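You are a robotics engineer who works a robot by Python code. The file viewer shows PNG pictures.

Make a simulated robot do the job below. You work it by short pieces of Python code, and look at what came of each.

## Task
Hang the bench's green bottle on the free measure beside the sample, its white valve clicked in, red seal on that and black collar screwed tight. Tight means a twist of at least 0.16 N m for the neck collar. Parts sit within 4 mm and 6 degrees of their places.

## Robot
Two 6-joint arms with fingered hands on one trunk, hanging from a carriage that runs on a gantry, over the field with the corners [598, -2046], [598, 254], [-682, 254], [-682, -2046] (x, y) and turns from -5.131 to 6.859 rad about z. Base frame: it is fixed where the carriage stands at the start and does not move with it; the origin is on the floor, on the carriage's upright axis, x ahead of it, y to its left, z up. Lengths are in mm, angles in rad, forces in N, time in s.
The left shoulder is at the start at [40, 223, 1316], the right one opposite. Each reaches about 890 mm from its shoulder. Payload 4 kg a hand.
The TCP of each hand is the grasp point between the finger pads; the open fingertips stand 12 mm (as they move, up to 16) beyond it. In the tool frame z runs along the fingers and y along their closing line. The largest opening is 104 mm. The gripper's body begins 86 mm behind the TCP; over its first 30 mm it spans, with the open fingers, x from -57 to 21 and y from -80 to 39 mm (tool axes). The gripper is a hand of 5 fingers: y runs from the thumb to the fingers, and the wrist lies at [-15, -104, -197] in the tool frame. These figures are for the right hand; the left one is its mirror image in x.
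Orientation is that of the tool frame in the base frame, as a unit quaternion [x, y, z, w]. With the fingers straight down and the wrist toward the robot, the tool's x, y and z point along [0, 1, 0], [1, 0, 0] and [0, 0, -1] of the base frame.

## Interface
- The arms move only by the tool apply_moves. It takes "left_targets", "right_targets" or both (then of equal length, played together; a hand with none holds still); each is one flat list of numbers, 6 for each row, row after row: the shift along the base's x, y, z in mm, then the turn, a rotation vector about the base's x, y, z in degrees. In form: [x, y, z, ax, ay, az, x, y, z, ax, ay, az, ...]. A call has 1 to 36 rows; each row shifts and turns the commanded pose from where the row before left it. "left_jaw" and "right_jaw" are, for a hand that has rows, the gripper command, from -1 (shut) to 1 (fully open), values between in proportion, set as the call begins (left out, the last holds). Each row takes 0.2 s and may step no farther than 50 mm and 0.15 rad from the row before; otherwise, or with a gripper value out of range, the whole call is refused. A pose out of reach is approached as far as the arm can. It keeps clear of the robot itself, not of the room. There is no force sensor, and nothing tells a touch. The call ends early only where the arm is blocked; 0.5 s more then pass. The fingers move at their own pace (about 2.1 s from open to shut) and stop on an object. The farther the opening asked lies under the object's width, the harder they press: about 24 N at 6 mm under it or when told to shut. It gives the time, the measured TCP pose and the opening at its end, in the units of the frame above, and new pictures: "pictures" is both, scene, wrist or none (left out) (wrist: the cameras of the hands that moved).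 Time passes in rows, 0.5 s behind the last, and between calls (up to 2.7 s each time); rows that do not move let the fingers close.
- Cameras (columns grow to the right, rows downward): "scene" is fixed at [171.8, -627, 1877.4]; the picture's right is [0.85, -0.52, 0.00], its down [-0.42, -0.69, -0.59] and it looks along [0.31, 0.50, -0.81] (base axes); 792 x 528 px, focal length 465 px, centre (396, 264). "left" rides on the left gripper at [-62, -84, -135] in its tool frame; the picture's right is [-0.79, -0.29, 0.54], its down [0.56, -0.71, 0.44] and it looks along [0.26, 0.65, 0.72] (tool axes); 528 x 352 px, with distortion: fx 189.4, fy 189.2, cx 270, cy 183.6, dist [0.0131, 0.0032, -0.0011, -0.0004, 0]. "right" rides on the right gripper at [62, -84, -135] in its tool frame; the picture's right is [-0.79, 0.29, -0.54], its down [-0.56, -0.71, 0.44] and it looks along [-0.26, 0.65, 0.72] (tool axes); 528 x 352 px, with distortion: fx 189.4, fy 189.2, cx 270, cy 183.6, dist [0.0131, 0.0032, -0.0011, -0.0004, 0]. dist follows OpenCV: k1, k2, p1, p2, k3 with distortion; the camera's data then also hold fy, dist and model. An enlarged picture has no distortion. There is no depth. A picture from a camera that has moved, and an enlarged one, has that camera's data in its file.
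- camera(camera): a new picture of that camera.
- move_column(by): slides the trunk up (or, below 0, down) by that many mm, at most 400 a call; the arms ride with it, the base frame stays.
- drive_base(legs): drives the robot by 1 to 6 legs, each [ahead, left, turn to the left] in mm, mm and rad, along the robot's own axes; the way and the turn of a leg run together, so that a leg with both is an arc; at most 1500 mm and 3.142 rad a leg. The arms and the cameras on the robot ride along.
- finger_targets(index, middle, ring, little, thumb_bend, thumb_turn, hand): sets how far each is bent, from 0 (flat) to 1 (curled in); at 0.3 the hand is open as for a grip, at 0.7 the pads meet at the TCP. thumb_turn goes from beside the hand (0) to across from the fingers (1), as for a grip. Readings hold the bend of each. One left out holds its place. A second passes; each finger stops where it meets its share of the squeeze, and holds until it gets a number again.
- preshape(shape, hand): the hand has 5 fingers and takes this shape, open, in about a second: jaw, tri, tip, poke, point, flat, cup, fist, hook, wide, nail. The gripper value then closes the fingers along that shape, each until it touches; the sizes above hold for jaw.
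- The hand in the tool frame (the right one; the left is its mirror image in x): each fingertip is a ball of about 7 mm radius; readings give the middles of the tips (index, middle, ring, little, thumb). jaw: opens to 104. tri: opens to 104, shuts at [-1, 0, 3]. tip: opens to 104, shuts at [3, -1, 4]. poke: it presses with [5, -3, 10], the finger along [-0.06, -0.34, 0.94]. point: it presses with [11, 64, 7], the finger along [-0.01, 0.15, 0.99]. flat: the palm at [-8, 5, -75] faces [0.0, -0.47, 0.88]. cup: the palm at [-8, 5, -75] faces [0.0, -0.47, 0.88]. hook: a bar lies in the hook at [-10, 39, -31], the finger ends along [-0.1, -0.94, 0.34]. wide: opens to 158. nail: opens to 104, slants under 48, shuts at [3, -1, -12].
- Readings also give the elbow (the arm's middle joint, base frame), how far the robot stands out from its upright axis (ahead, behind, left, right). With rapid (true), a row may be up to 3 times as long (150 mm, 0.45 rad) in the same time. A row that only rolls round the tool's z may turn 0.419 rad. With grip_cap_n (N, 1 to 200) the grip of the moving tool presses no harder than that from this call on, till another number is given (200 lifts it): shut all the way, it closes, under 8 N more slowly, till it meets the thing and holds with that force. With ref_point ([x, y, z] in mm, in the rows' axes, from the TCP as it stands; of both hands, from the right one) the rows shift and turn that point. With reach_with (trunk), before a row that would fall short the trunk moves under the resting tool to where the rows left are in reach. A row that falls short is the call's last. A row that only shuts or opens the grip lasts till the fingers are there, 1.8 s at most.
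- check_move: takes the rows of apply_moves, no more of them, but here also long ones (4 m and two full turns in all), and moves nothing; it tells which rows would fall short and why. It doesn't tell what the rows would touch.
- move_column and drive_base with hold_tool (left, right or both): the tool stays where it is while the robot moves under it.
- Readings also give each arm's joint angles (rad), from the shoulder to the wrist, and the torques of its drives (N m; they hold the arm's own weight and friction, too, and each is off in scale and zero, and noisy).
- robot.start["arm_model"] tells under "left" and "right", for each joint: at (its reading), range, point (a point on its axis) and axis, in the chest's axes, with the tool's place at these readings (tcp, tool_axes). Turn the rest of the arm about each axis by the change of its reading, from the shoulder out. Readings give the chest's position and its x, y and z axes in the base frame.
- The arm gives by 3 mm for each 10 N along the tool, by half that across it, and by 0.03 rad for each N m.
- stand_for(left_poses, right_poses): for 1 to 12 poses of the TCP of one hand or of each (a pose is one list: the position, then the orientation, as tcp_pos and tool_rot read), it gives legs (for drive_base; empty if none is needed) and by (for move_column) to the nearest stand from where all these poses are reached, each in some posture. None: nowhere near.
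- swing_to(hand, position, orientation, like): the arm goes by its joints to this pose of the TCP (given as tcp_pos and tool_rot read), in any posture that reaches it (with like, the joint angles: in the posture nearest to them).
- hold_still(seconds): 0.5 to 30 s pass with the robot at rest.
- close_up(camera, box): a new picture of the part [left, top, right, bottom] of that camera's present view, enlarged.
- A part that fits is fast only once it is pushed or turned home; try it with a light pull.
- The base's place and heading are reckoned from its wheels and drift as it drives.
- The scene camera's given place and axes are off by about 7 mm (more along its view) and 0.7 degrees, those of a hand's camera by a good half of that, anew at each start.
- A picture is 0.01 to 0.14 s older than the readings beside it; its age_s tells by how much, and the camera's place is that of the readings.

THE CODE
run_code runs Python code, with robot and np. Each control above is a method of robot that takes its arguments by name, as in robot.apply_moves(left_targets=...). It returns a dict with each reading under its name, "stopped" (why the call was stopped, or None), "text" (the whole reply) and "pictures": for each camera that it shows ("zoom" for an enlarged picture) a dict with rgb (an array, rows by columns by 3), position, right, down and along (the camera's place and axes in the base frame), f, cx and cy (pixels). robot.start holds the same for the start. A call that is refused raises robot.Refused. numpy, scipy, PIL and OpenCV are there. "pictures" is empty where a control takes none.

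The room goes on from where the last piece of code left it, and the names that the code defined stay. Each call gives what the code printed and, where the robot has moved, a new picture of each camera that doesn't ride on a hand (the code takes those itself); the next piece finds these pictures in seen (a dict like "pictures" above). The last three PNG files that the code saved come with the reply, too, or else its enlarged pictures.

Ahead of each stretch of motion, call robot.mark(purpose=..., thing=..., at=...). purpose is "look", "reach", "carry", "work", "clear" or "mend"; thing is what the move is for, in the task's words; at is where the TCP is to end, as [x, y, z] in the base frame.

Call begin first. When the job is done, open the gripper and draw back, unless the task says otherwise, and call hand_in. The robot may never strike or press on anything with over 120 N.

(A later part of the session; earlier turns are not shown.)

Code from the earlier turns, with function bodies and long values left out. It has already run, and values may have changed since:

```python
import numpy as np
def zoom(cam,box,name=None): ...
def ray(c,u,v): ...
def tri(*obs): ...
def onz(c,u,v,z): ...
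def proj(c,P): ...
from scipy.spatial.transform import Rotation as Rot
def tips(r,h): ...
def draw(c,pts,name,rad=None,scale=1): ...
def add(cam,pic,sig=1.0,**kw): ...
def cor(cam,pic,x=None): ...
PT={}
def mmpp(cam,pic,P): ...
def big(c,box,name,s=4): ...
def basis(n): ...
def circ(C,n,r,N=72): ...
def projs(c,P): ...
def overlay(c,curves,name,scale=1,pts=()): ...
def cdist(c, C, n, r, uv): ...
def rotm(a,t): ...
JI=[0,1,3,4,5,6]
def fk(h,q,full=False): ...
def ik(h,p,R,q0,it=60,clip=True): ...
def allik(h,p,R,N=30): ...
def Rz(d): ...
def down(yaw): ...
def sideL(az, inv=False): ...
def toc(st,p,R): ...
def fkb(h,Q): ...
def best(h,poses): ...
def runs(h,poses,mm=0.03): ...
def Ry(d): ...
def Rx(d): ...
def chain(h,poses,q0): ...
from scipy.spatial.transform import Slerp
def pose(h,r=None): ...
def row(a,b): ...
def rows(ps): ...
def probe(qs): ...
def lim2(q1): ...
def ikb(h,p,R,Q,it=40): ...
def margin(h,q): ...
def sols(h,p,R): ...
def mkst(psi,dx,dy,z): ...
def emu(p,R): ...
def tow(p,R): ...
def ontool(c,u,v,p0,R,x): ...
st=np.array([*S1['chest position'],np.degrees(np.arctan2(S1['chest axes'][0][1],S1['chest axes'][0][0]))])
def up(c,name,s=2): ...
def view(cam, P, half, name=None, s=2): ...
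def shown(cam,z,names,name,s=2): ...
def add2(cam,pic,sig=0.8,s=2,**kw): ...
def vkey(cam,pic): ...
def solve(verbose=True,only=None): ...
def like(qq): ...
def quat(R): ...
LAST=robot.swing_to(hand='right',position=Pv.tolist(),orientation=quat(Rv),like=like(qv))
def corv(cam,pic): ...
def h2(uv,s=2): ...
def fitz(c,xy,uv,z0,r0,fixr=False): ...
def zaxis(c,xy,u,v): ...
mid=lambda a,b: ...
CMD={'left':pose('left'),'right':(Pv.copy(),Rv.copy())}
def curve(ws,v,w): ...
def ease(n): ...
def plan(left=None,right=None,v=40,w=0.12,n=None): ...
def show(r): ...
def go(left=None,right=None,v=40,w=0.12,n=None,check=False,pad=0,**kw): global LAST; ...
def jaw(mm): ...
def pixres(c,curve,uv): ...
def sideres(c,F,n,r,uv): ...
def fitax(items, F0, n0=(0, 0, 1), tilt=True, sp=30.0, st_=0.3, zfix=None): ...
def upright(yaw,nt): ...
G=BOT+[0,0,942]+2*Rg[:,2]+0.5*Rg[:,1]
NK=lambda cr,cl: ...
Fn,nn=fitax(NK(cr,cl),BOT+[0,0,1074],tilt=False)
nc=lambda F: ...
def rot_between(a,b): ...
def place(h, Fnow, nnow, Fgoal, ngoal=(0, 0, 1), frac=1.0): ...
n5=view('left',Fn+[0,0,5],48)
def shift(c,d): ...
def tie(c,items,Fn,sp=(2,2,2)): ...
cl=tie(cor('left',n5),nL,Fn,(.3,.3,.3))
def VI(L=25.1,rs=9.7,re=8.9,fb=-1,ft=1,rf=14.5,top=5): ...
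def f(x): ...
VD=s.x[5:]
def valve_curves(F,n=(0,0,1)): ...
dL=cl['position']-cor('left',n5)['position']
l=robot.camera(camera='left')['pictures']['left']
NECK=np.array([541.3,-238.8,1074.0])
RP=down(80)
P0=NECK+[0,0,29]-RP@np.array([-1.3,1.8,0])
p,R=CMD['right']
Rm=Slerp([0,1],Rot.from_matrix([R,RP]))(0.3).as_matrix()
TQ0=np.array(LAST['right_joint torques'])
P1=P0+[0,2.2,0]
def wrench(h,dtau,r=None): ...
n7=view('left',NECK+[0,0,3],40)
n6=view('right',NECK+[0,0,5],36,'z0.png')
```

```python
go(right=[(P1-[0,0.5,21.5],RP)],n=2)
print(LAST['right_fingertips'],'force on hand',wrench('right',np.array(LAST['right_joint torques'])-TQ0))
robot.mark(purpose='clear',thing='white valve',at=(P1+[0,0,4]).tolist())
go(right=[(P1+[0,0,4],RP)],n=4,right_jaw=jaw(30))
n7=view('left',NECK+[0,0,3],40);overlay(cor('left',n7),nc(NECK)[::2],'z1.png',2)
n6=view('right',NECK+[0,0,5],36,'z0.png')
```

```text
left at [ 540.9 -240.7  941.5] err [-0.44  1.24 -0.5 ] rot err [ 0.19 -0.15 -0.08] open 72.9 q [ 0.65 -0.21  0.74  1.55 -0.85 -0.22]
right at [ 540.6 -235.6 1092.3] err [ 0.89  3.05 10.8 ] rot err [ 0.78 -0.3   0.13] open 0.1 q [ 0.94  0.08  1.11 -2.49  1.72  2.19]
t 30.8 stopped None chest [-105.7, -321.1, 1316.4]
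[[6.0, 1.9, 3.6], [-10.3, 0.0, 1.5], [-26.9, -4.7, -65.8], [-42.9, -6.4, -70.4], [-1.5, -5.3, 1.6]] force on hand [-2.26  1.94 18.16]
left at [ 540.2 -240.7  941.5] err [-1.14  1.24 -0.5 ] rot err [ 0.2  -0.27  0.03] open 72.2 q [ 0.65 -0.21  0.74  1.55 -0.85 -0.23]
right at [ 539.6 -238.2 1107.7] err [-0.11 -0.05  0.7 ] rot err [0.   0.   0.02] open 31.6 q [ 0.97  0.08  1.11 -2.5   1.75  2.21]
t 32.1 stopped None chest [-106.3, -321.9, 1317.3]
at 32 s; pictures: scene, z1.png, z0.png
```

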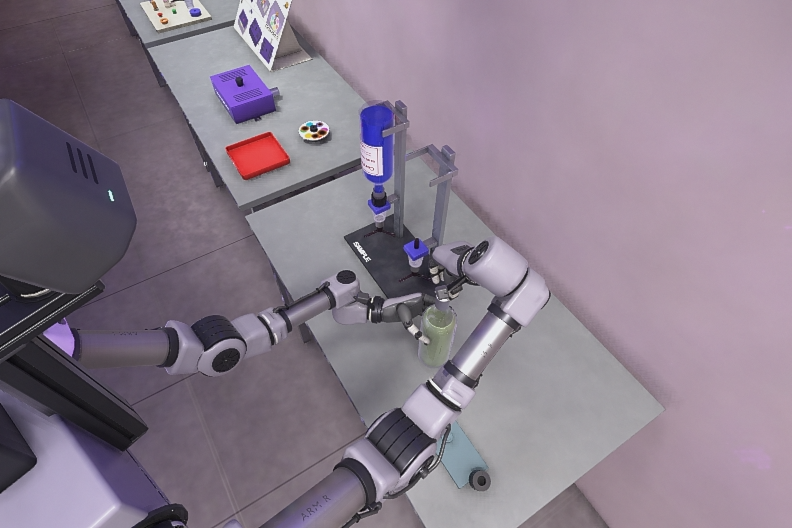

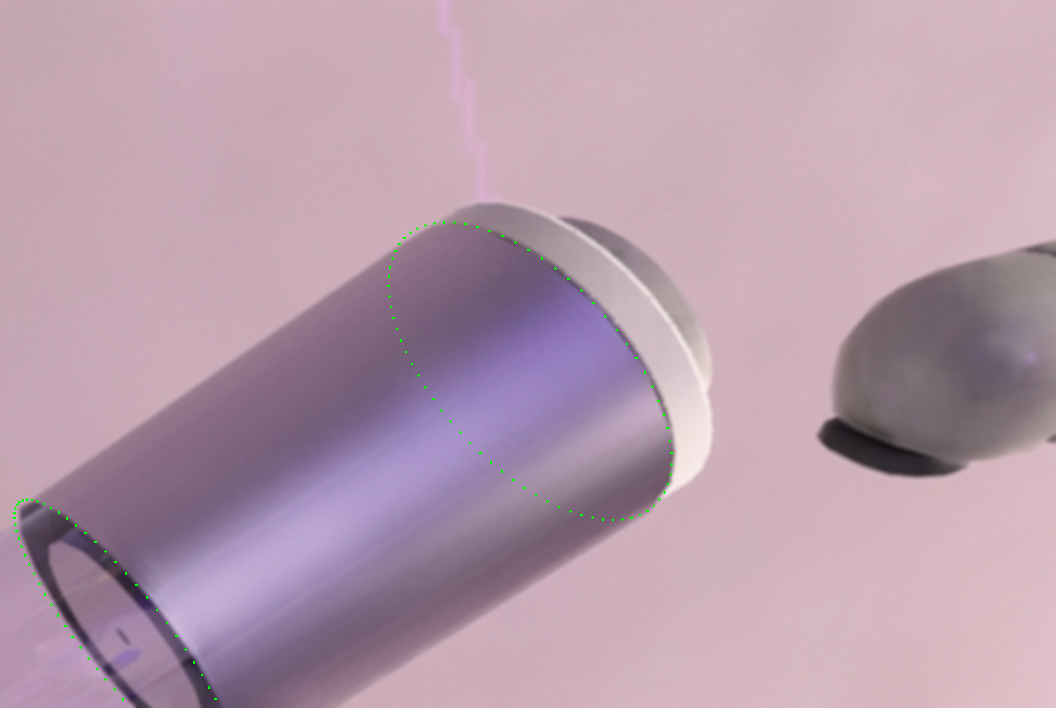

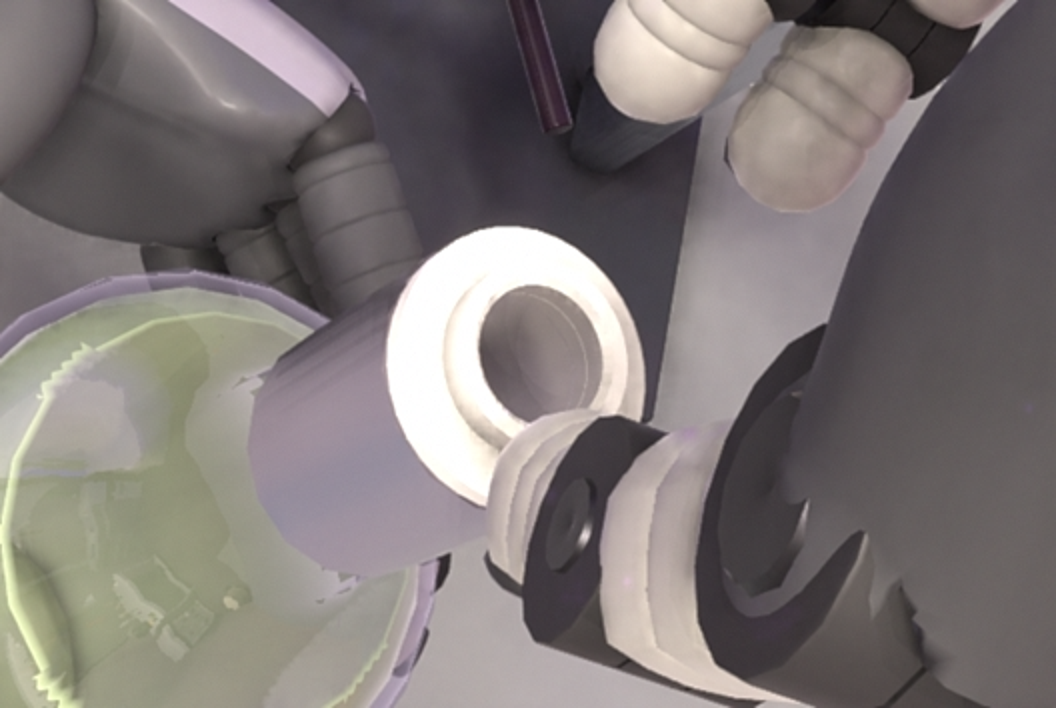

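```python
robot.mark(purpose='work',thing='white valve',at=[539,-238,1086])
LAST=robot.preshape(shape='nail',hand='right');print(LAST['right_fingertips'],LAST['right_opening'])
P2=NECK+[0,0,24]-RP@np.array([3,-0.5,0])
go(right=[(P2,RP)],n=3,right_jaw=jaw(29),pad=4);print(LAST['right_fingertips'],LAST['right_bend'])
n7=view('left',NECK+[0,0,12],48);overlay(cor('left',n7),nc(NECK)[::2],'z1.png',2,tips(LAST,'right')[[0,4]])
n6=view('right',NECK+[0,0,12],40);overlay(cor('right',n6),nc(NECK)[::2],'z0.png',2,tips(LAST,'right')[[0,4]])
print(tips(LAST,'right'))
```

```text
[[10.8, 55.5, 4.1], [-10.4, -2.8, -44.2], [-25.5, -6.8, -55.8], [-40.9, -9.3, -61.7], [0.3, -59.4, 2.4]] 101.9
left at [ 540.2 -240.7  941.5] err [-1.14  1.24 -0.5 ] rot err [ 0.27 -0.32 -0.13] open 72.3 q [ 0.65 -0.21  0.74  1.55 -0.85 -0.23]
right at [ 545.  -240.2 1099.3] err [ 0.66 -1.37  1.3 ] rot err [0.   0.   0.02] open 33.2 q [ 0.97  0.08  1.09 -2.5   1.72  2.19]
t 34.9 stopped None chest [-106.3, -321.9, 1317.3]
[[7.3, 19.9, -12.3], [-8.9, -3.0, -47.6], [-26.0, -6.5, -56.3], [-42.1, -10.4, -63.1], [1.1, -21.4, -13.7]] [0.71, 0.94, 0.95, 0.97, 0.5, 1.0]
[[ 541.26 -219.34 1111.6 ]
 [ 553.25 -244.7  1146.9 ]
 [ 569.48 -251.11 1155.6 ]
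 [ 584.66 -257.74 1162.4 ]
 [ 540.21 -261.09 1113.  ]]
at 35 s; pictures: scene, z1.png, z0.png
```

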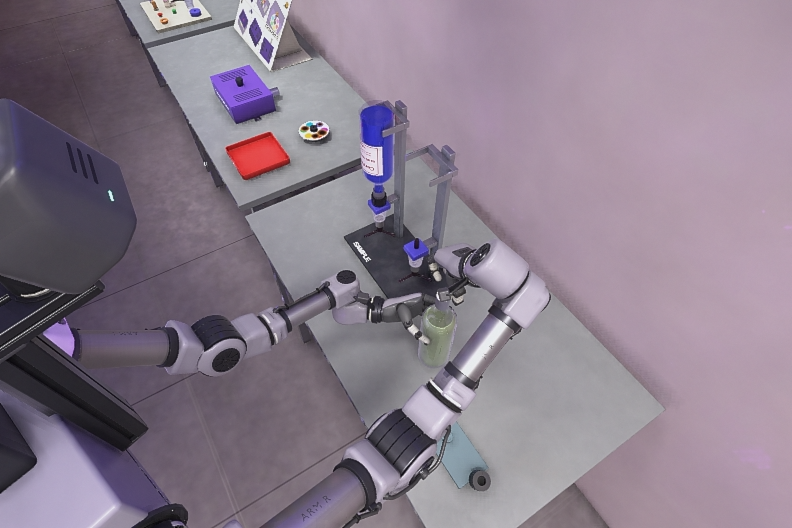

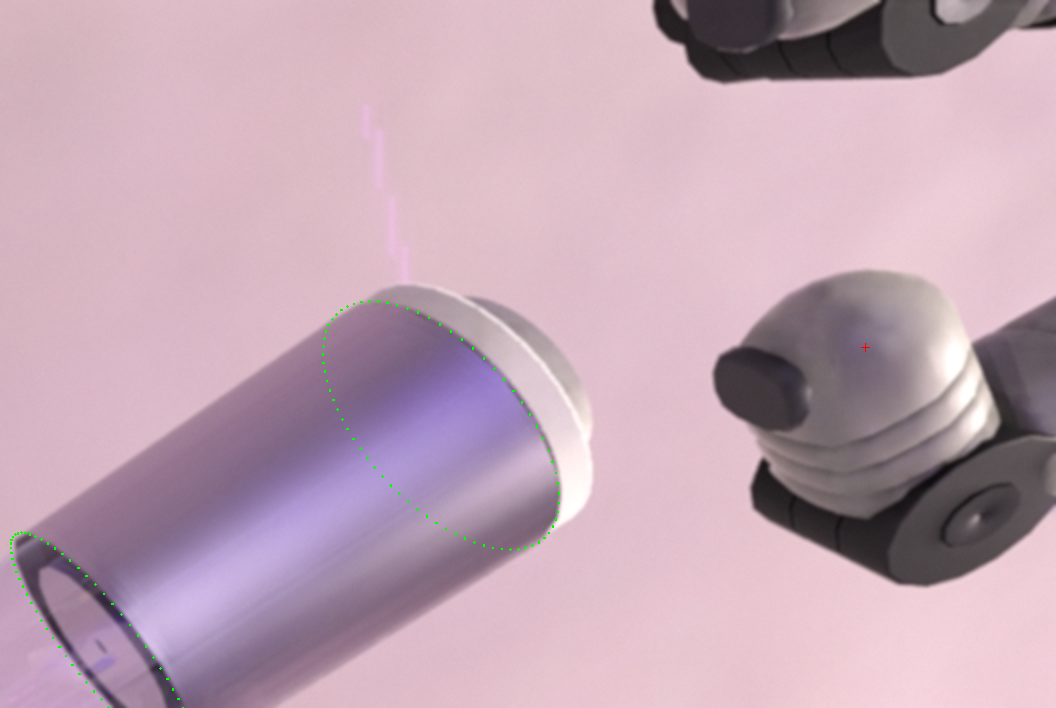

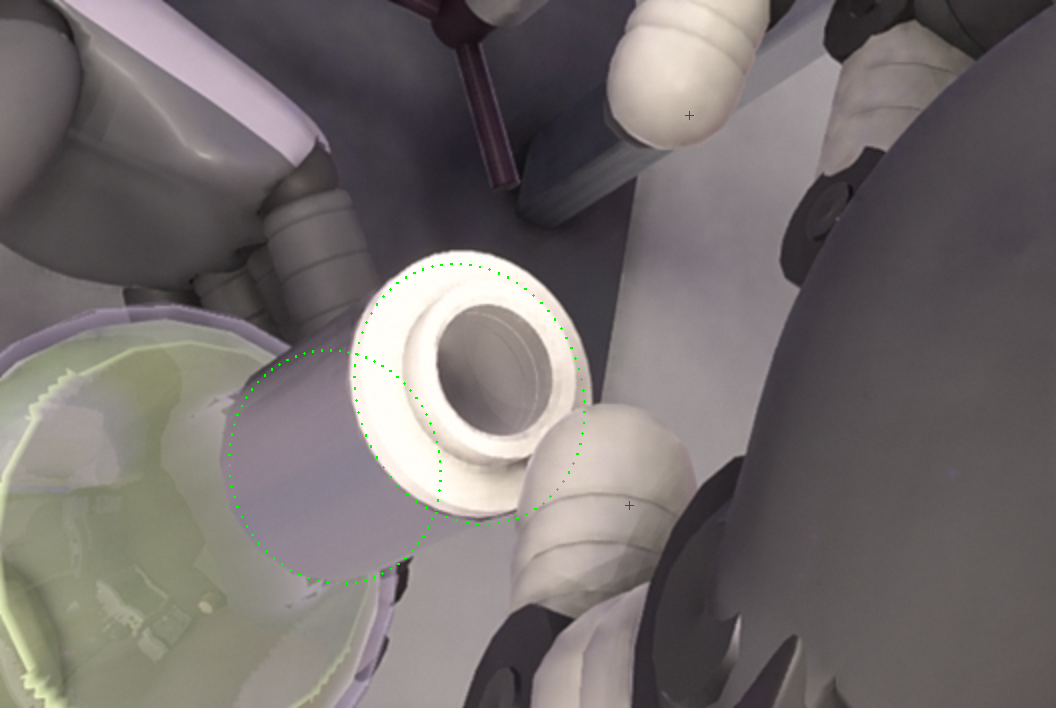

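```python
p,R=pose('right');cl=cor('left',n7)
for nm,uv in (('nail tip',(716,372)),('nail mid',(762,388)),('nail back',(800,420)),('ball',(850,358)),('IP bottom',(755,490))):
    print(nm,[ontool(cl,*h2([uv])[0],p,R,x) for x in (1,)])
n8=view('left',NECK+[0,10,35],44);overlay(cor('left',n8),[],'z1.png',2,tips(LAST,'right')[[0,4]])
s1=zoom('scene',[410,265,485,315],'z0.png')
```

```text
nail tip [array([  1.  , -14.26,  -1.  ])]
nail mid [array([  1.  , -19.  ,  -4.49])]
nail back [array([  1.  , -25.04,  -7.05])]
ball [array([  1.  , -21.65, -12.36])]
IP bottom [array([  1.  , -29.85,  -1.78])]
at 35 s; pictures: z1.png, z0.png
```

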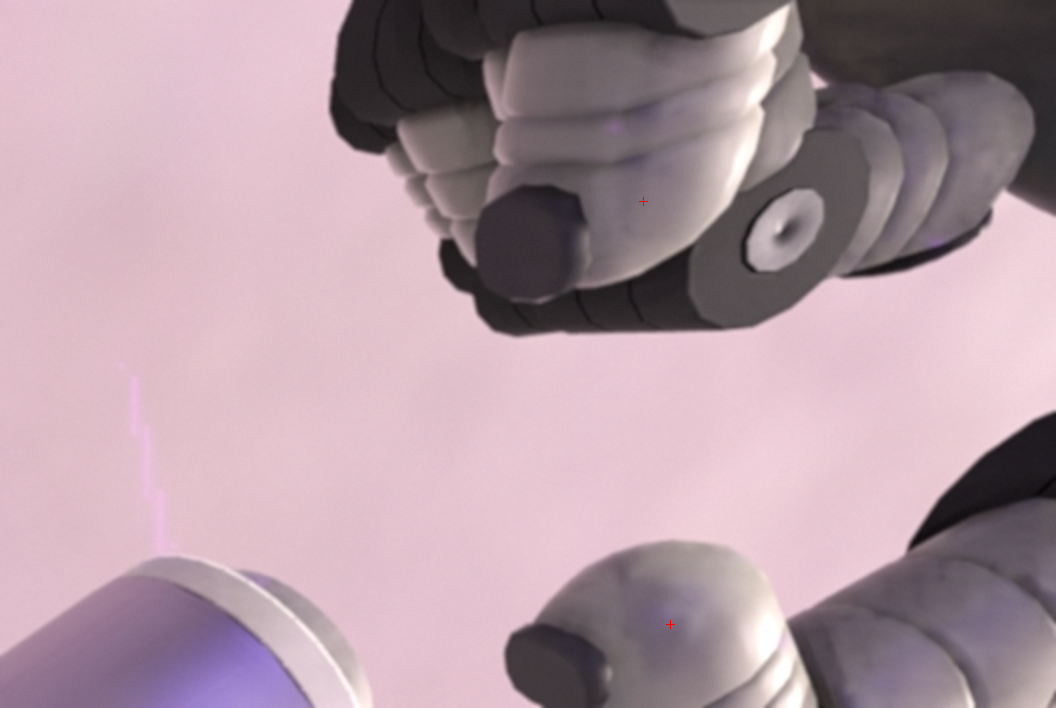

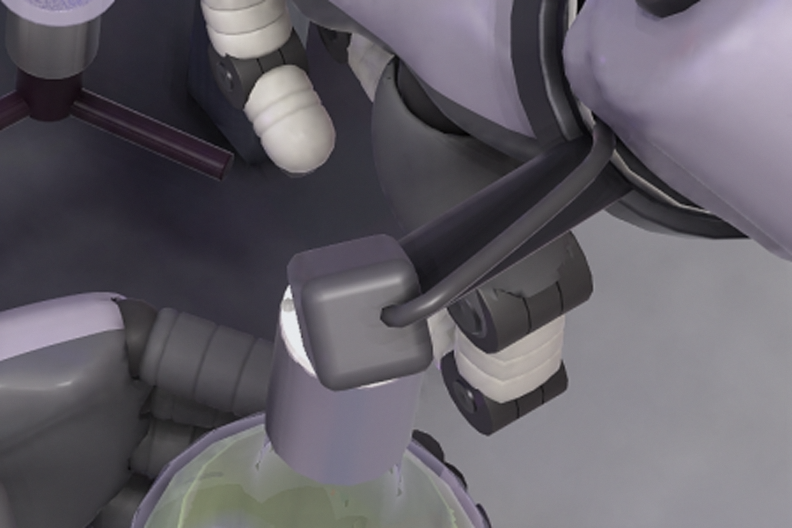

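```python
P3=np.array([P2[0],P2[1]+0.8,1076.0])
robot.mark(purpose='work',thing='white valve',at=P3.tolist())
go(right=[(P3,RP)],n=3)
go(right=[(P3,RP)],n=1,right_jaw=-1,grip_cap_n=5);print(LAST['right_fingertips']);TQ0=np.array(LAST['right_joint torques'])
n7=view('left',NECK+[0,0,5],40);overlay(cor('left',n7),[],'z0.png',2)
go(right=[(P3+[0,0,3],RP)],n=2);print(LAST['right_fingertips'],wrench('right',np.array(LAST['right_joint torques'])-TQ0))
n8=view('left',NECK+[0,0,5],40);overlay(cor('left',n8),[],'z1.png',2)
n6=view('right',NECK+[0,0,5],36,'z2.png')
```

```text
left at [ 540.3 -240.7  941.5] err [-1.04  1.24 -0.5 ] rot err [ 0.32 -0.25 -0.08] open 72.4 q [ 0.65 -0.21  0.74  1.55 -0.85 -0.23]
right at [ 545.  -238.3 1076.1] err [ 0.66 -0.27  0.1 ] rot err [0.01 0.11 0.02] open 29.5 q [ 0.94  0.08  1.08 -2.51  1.69  2.17]
t 36.0 stopped None chest [-106.3, -321.9, 1317.4]
left at [ 540.3 -240.7  941.5] err [-1.04  1.24 -0.5 ] rot err [ 0.32 -0.25 -0.08] open 72.1 q [ 0.65 -0.21  0.74  1.55 -0.85 -0.23]
right at [ 544.7 -238.2 1076. ] err [ 0.36 -0.17  0.  ] rot err [0.   0.   0.02] open 12.6 q [ 0.94  0.08  1.08 -2.51  1.69  2.17]
t 37.5 stopped None chest [-106.3, -321.9, 1317.4]
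[[7.2, 11.0, -12.1], [-10.0, -3.4, -51.2], [-26.4, -6.5, -58.8], [-42.4, -9.8, -64.2], [-0.3, -17.2, -12.6]]
left at [ 540.2 -240.7  941.5] err [-1.14  1.24 -0.5 ] rot err [ 0.32 -0.25 -0.08] open 72.1 q [ 0.65 -0.21  0.74  1.55 -0.85 -0.23]
right at [ 544.3 -239.1 1079.1] err [-0.04 -1.07  0.1 ] rot err [0.   0.   0.02] open 8.1 q [ 0.94  0.08  1.08 -2.5   1.69  2.17]
t 38.4 stopped None chest [-106.3, -321.9, 1317.4]
[[5.9, 5.9, -14.0], [-9.8, -2.9, -56.7], [-27.2, -4.9, -64.2], [-43.6, -8.5, -68.9], [1.3, -12.1, -13.9]] [ 0.08 -0.56 -0.81]
at 39 s; pictures: scene, z0.png, z1.png, z2.png
```

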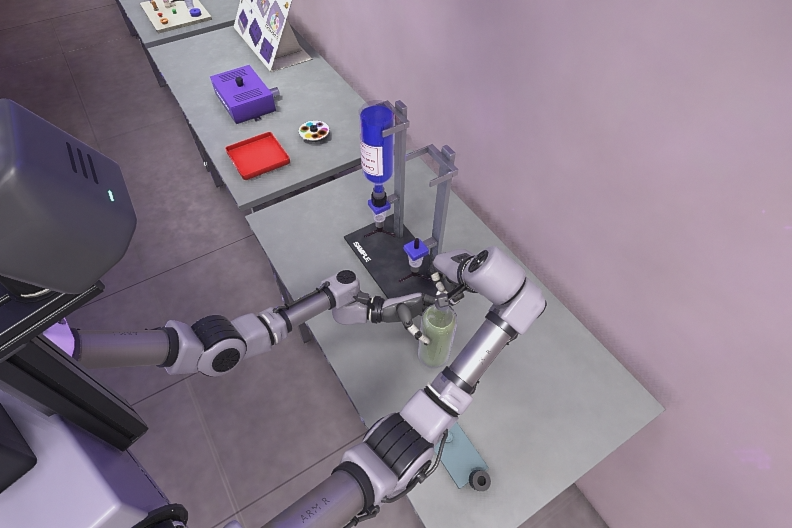

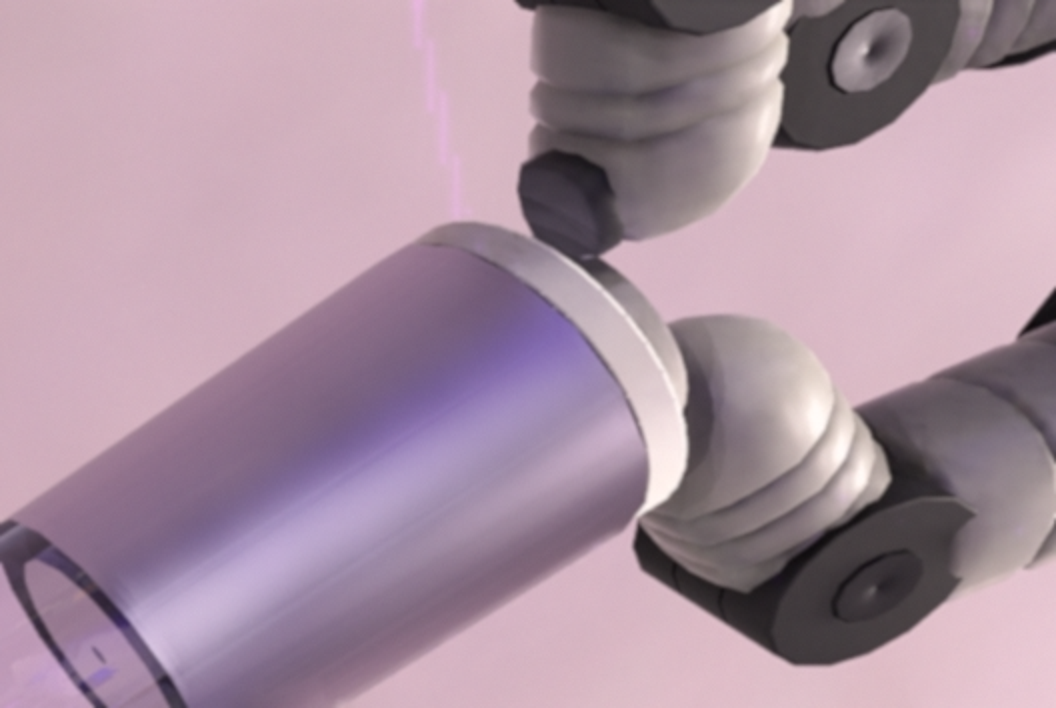

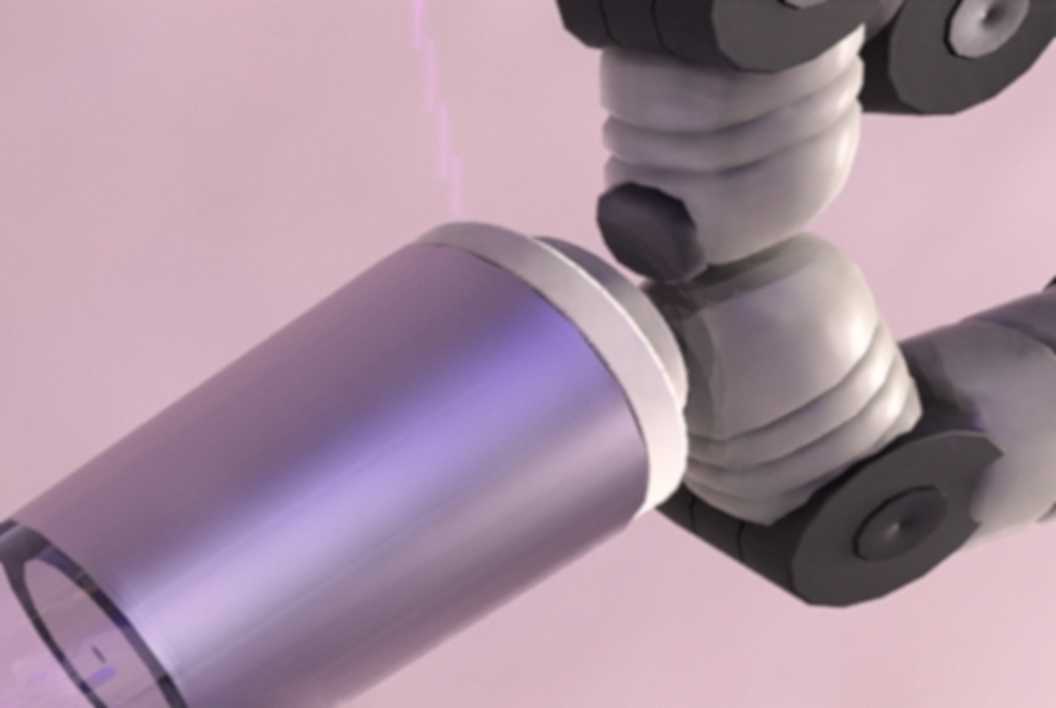

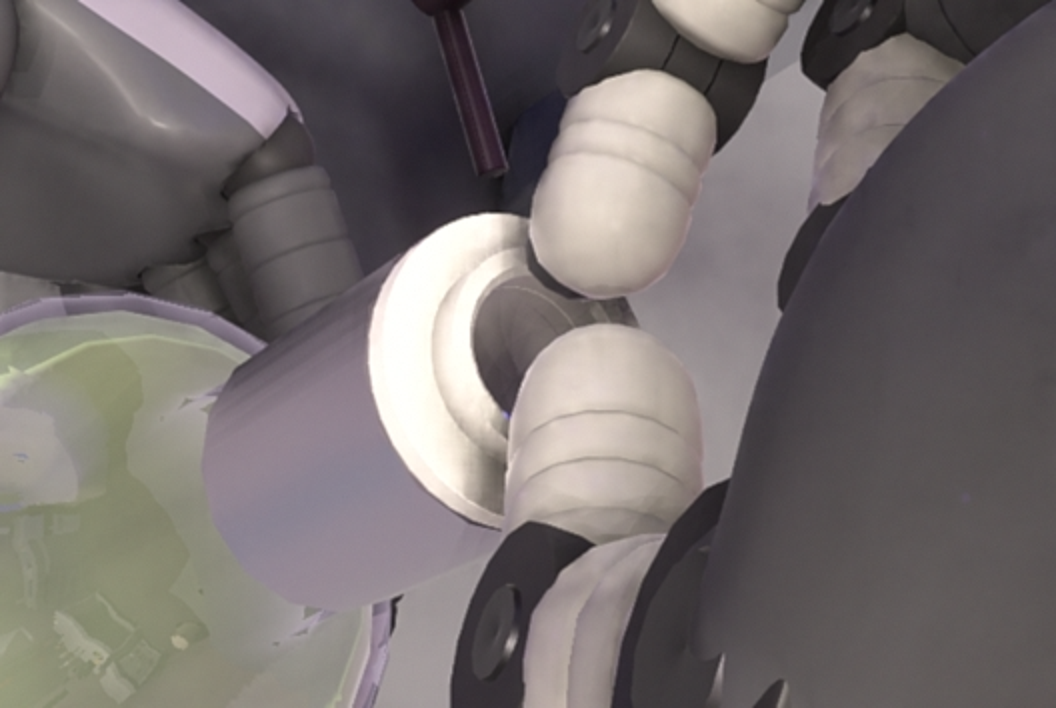

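```python
P3=np.array([P2[0],P2[1]+1.2,1072.6])
robot.mark(purpose='work',thing='white valve',at=P3.tolist())
go(right=[(P3+[0,0,6.5],RP)],n=1,right_jaw=jaw(27),pad=1)
go(right=[(P3,RP)],n=2)
go(right=[(P3,RP)],n=1,right_jaw=-1);print(LAST['right_fingertips']);TQ0=np.array(LAST['right_joint torques'])
n7=view('left',NECK+[0,0,5],40);overlay(cor('left',n7),[],'z0.png',2)
go(right=[(P3+[0,0,2],RP)],n=2);print(LAST['right_fingertips'],wrench('right',np.array(LAST['right_joint torques'])-TQ0))
n8=view('left',NECK+[0,0,5],40);overlay(cor('left',n8),[],'z1.png',2)
n6=view('right',NECK+[0,0,5],36,'z2.png')
```

```text
left at [ 540.2 -240.7  941.5] err [-1.14  1.24 -0.5 ] rot err [ 0.32 -0.25 -0.08] open 72.1 q [ 0.65 -0.21  0.74  1.55 -0.85 -0.23]
right at [ 545.8 -238.  1079.6] err [ 1.46 -0.37  0.5 ] rot err [0.   0.   0.02] open 26.5 q [ 0.94  0.08  1.07 -2.51  1.69  2.17]
t 39.9 stopped None chest [-106.3, -321.9, 1317.4]
left at [ 540.2 -240.7  941.5] err [-1.14  1.24 -0.5 ] rot err [ 0.32 -0.25 -0.08] open 72.1 q [ 0.65 -0.21  0.74  1.55 -0.85 -0.23]
right at [ 545.  -237.4 1074.5] err [0.66 0.23 1.9 ] rot err [0.01 0.11 0.02] open 26.8 q [ 0.93  0.08  1.07 -2.51  1.68  2.16]
t 40.8 stopped None chest [-106.3, -321.9, 1317.4]
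left at [ 540.2 -240.7  941.5] err [-1.14  1.24 -0.5 ] rot err [ 0.32 -0.25 -0.08] open 72.1 q [ 0.65 -0.21  0.74  1.55 -0.85 -0.23]
right at [ 544.1 -237.3 1074.7] err [-0.24  0.33  2.1 ] rot err [0.   0.   0.02] open 13.2 q [ 0.93  0.07  1.08 -2.51  1.68  2.17]
t 42.5 stopped None chest [-106.3, -321.8, 1317.4]
[[6.7, 11.1, -12.2], [-9.8, -3.9, -52.8], [-25.9, -7.1, -60.9], [-41.9, -9.0, -66.7], [0.2, -17.1, -13.9]]
left at [ 540.3 -241.2  940.7] err [-1.04  0.74 -1.3 ] rot err [ 0.32 -0.25 -0.08] open 72.1 q [ 0.65 -0.21  0.74  1.55 -0.85 -0.23]
right at [ 544.  -238.4 1074.8] err [-0.34 -0.77  0.2 ] rot err [0.01 0.11 0.02] open 11.6 q [ 0.93  0.07  1.08 -2.51  1.69  2.17]
t 43.4 stopped None chest [-106.4, -321.8, 1317.3]
[[7.7, 10.2, -11.2], [-10.2, -2.8, -56.4], [-27.6, -4.9, -62.9], [-43.6, -7.5, -68.5], [-0.5, -17.9, -12.6]] [ 0.3  -0.21 -2.52]
at 43 s; pictures: scene, z0.png, z1.png, z2.png
```

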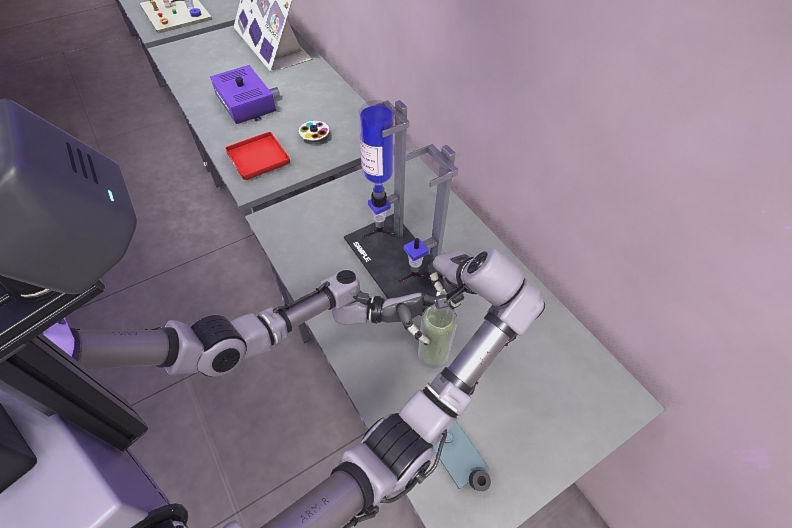

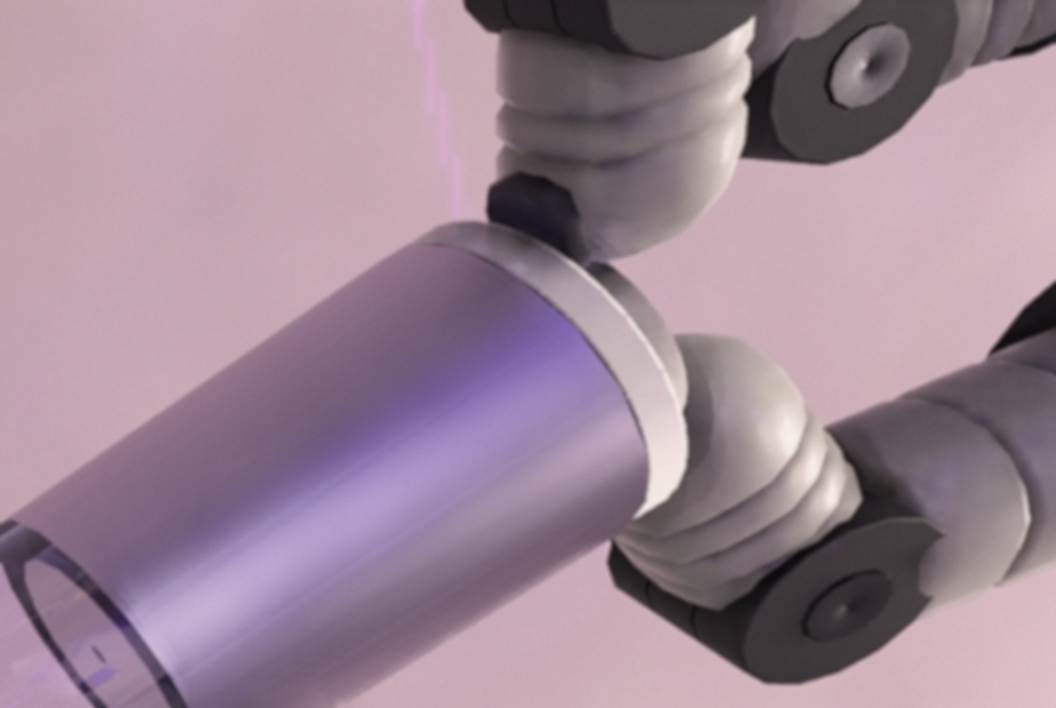

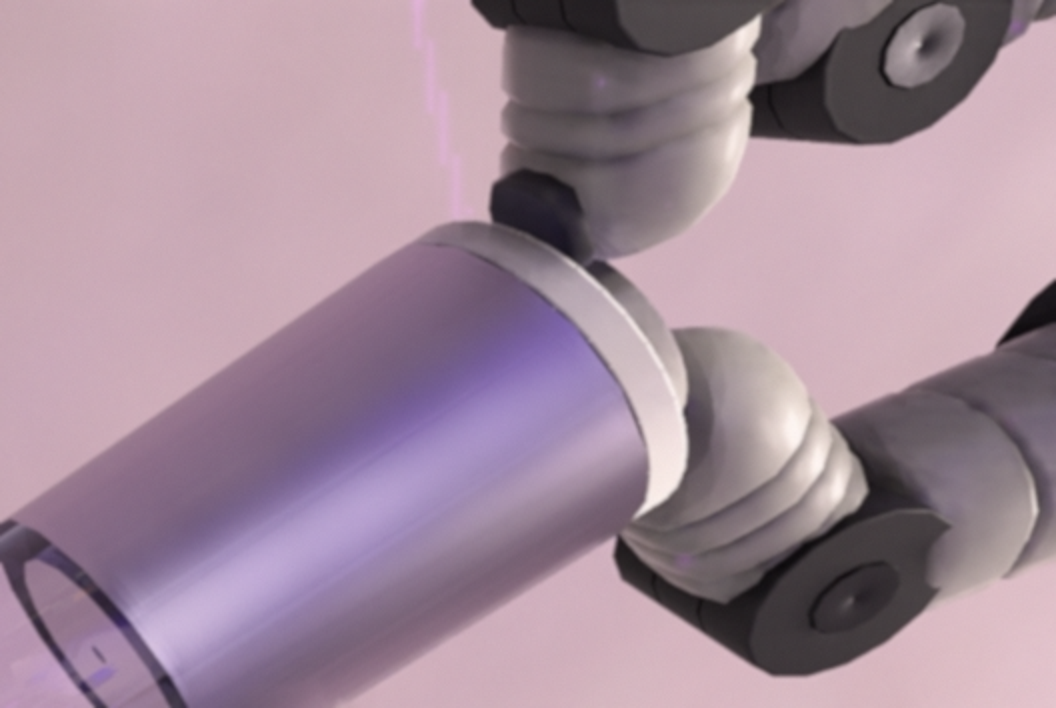

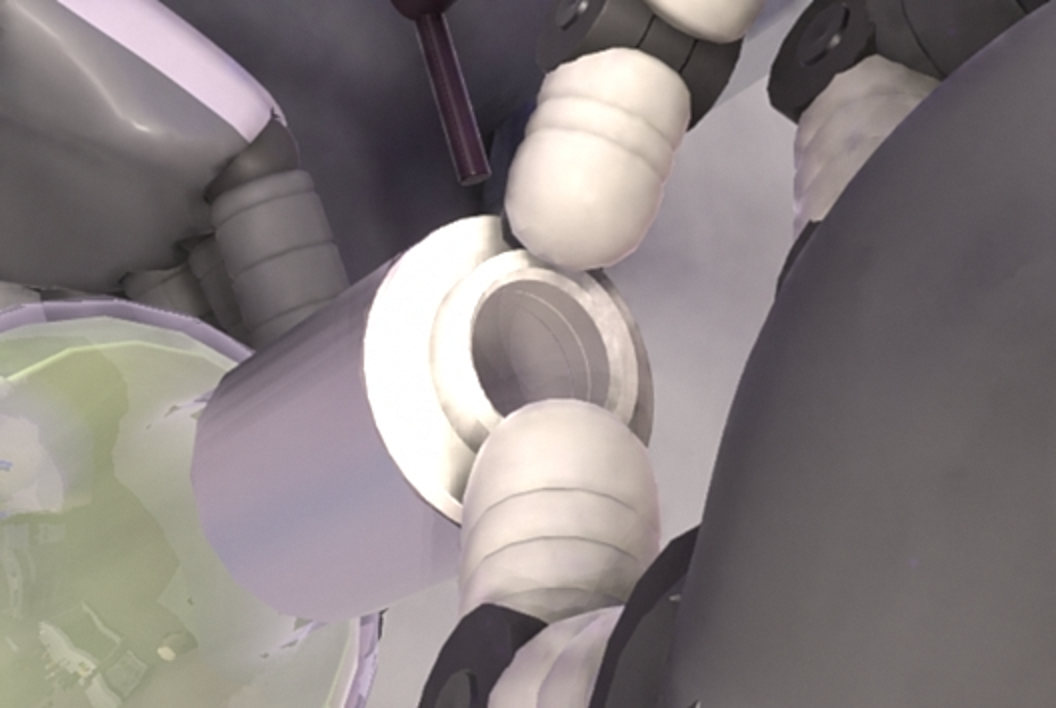

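```python
go(right=[(P3+[0,0,5],RP),(P3+[0,0,16],RP)],v=3.5);print(LAST['right_fingertips'])
n8=view('left',NECK+[0,0,5],40);overlay(cor('left',n8),[],'z1.png',2)
s1=view('scene',PT['seal'],18,'z0.png')
```

```text
left at [ 540.2 -241.2  940.7] err [-1.14  0.74 -1.3 ] rot err [ 0.32 -0.25 -0.08] open 72.5 q [ 0.65 -0.21  0.74  1.55 -0.85 -0.23]
right at [ 544.8 -238.  1088.9] err [ 0.46 -0.37  0.3 ] rot err [0.   0.   0.02] open 0.0 q [ 0.96  0.08  1.09 -2.5   1.71  2.18]
t 45.1 stopped None chest [-106.4, -321.9, 1317.4]
[[6.2, 4.0, -11.7], [-9.5, -3.6, -46.9], [-25.7, -7.4, -54.7], [-41.5, -10.0, -61.9], [1.0, -7.1, -12.8]]
at 45 s; pictures: scene, z1.png, z0.png
```

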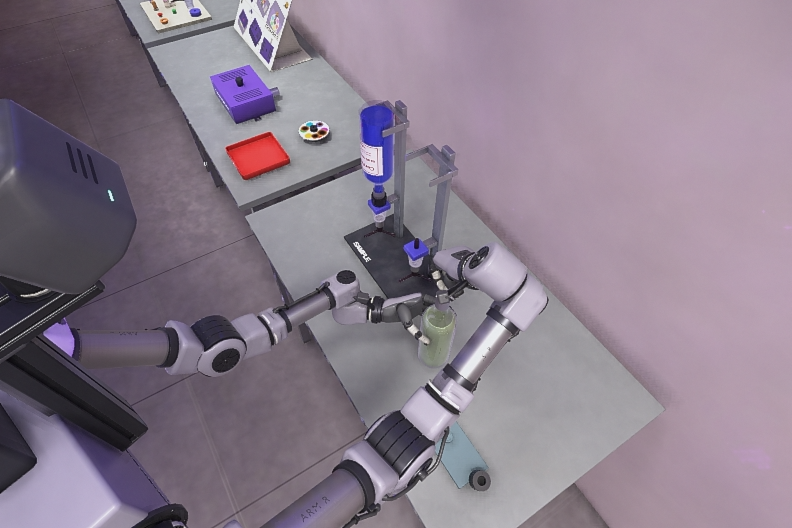

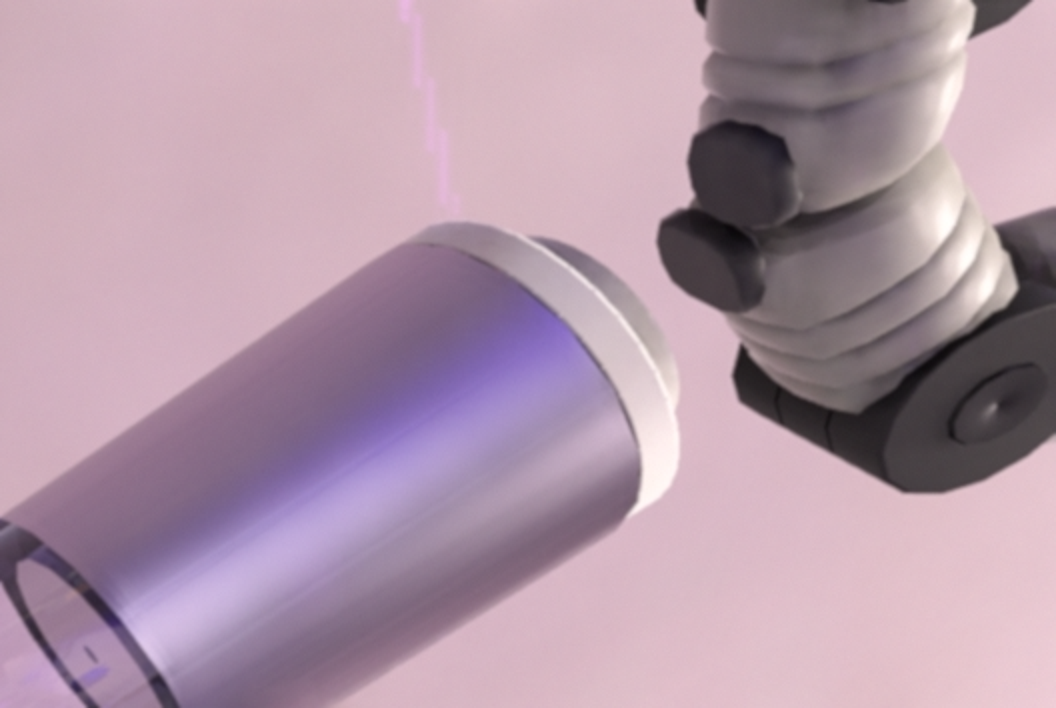

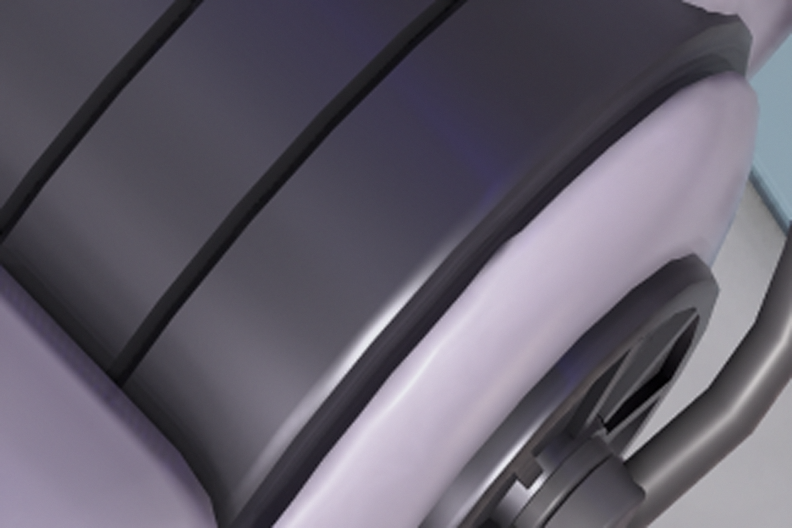

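```python
RS=down(80);SEAL=np.array([355.3,-419.1,805.5]);NC=np.array([3.8,-1.8,0])
PS=np.array([SEAL[0],SEAL[1],824])-RS@NC
robot.mark(purpose='reach',thing='red seal',at=[PS[0],PS[1],801])
go(right=[([515,-280,1092],RS),([450,-345,1030],RS),([380,-405,900],RS),(PS,RS)],right_jaw=jaw(40));print(LAST['right_fingertips'])
s2=view('right',SEAL+[0,0,10],42);overlay(cor('right',s2),[circ(SEAL,[0,0,1],14.7),circ(SEAL,[0,0,1],10.2)],'z0.png',2,tips(LAST,'right')[[0,4]])
r=robot.camera(camera='right')['pictures']['right'];up(r,'z1.png')
```

```text
left at [ 540.2 -241.2  940.7] err [-1.14  0.74 -1.3 ] rot err [ 0.32 -0.25 -0.08] open 72.5 q [ 0.65 -0.21  0.74  1.55 -0.85 -0.23]
right at [ 357.7 -417.9  823.5] err [-1.65  0.09 -0.5 ] rot err [0.01 0.11 0.02] open 38.6 q [ 0.02  0.44  1.58 -2.12  1.31  1.98]
t 48.0 stopped None chest [-106.4, -321.9, 1317.4]
[[7.5, 25.8, -11.1], [-9.5, -3.6, -46.9], [-26.2, -7.1, -56.2], [-41.5, -10.0, -61.9], [0.7, -28.2, -12.7]]
at 48 s; pictures: scene, z0.png, z1.png
```

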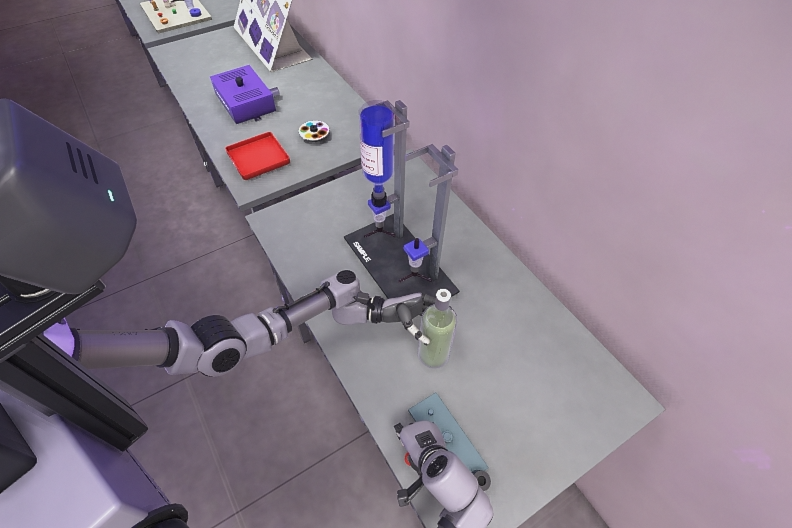

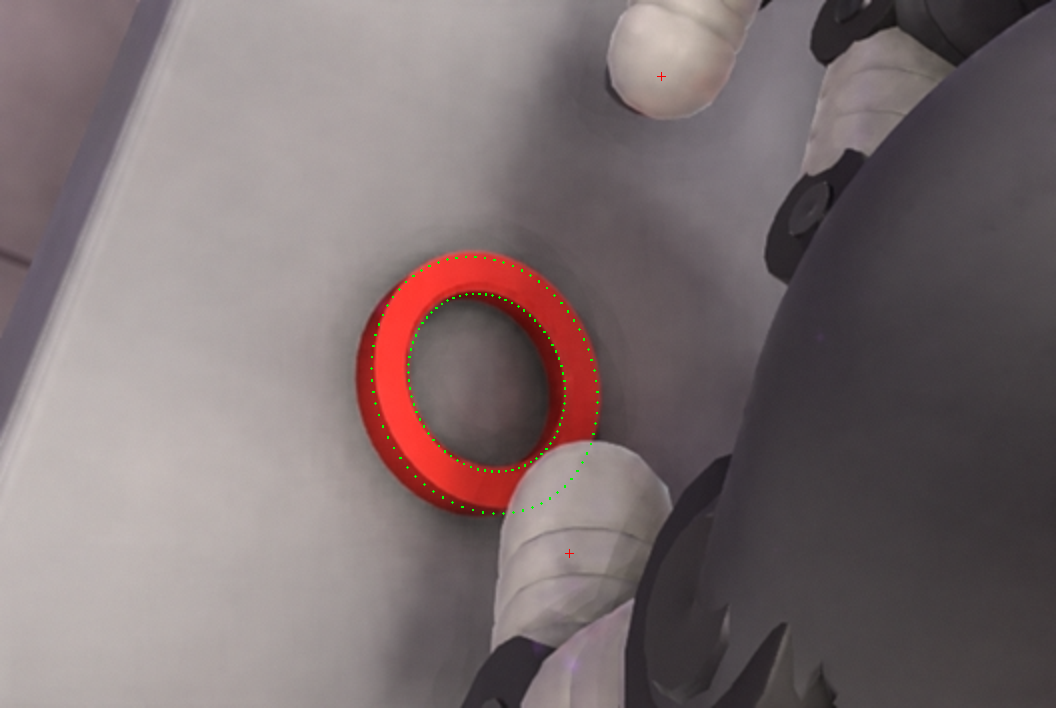

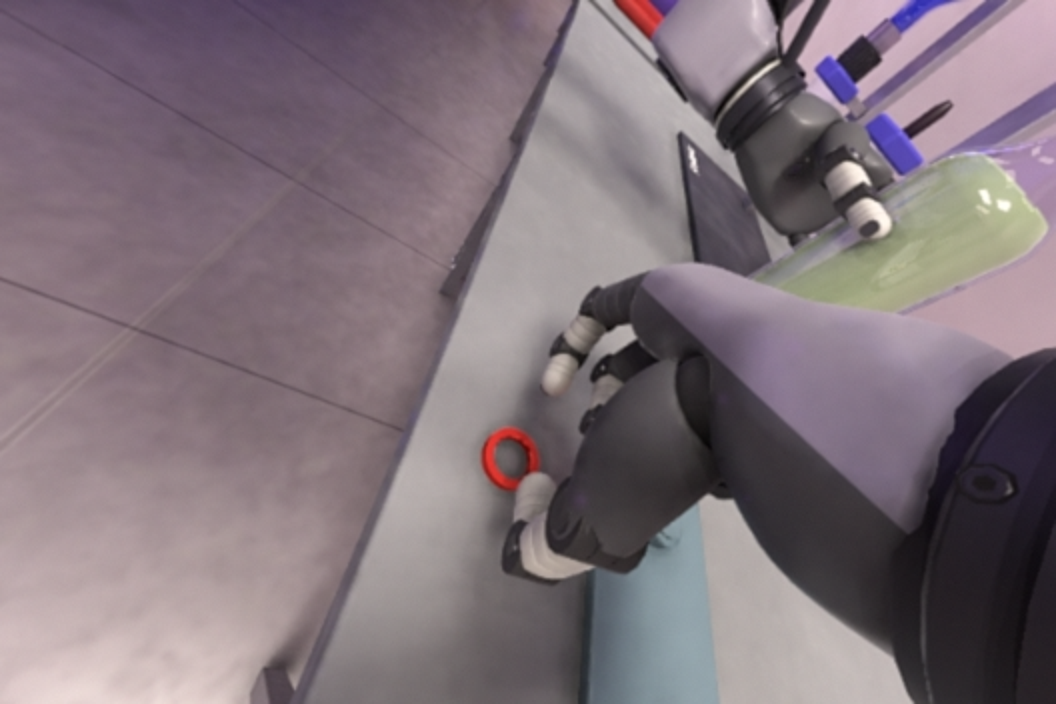

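```python
c=cor('right',s2)
it=[(0,14.7,h2([(475,250),(400,285),(375,360),(410,465),(600,385),(560,290),(490,508)])),(0,10.2,h2([(407,365),(470,292),(500,467),(565,390),(430,430)]))]
Fs,_=fitax([(c,)+i for i in it],SEAL,tilt=False,sp=[3,3,1])
print('bottom',fitz(c,Fs,h2([(356,375),(375,445),(430,503),(368,320)]),801,14.7,True))
p,R=pose('right');camoff=c['position']-(p+R@np.array([62,-84,-135.]));print('cam',camoff)
RS2=RS@Rx(-1);NC=np.array([3.8,-2.0,-2])
PG=np.array([Fs[0],Fs[1],801.0])-RS2@NC+[1.0,0,0];print(PG)
robot.mark(purpose='reach',thing='red seal',at=PG.tolist())
go(right=[(PG+[0,0,6],RS2),(PG,RS2)],v=7)
s3=view('right',SEAL+[0,0,3],36,'z0.png');print(LAST['right_fingertips'])
```

```text
F [ 355.12 -418.81  806.12] tilt deg [0. 0.] rms px 0.92 sd [0.41 0.38 0.89] [17.19 17.19]
bottom (array([801.98,  14.7 ]), np.float64(0.08))
cam [-0.51 -0.56  3.42]
[ 360.22 -417.46  799.04]
left at [ 540.2 -241.3  940.7] err [-1.14  0.64 -1.3 ] rot err [ 0.32 -0.25 -0.08] open 71.3 q [ 0.65 -0.21  0.74  1.55 -0.85 -0.23]
right at [ 359.9 -419.2  798.9] err [-0.32 -1.74 -0.14] rot err [ 0.02 -0.14  0.01] open 38.6 q [ 0.01  0.42  1.51 -2.1   1.26  1.9 ]
t 49.5 stopped None chest [-106.4, -321.9, 1317.4]
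[[7.5, 25.8, -11.1], [-9.5, -3.6, -46.9], [-26.2, -7.1, -56.2], [-41.5, -10.0, -61.9], [0.7, -28.2, -12.7]]
at 49 s; pictures: scene, z0.png
```

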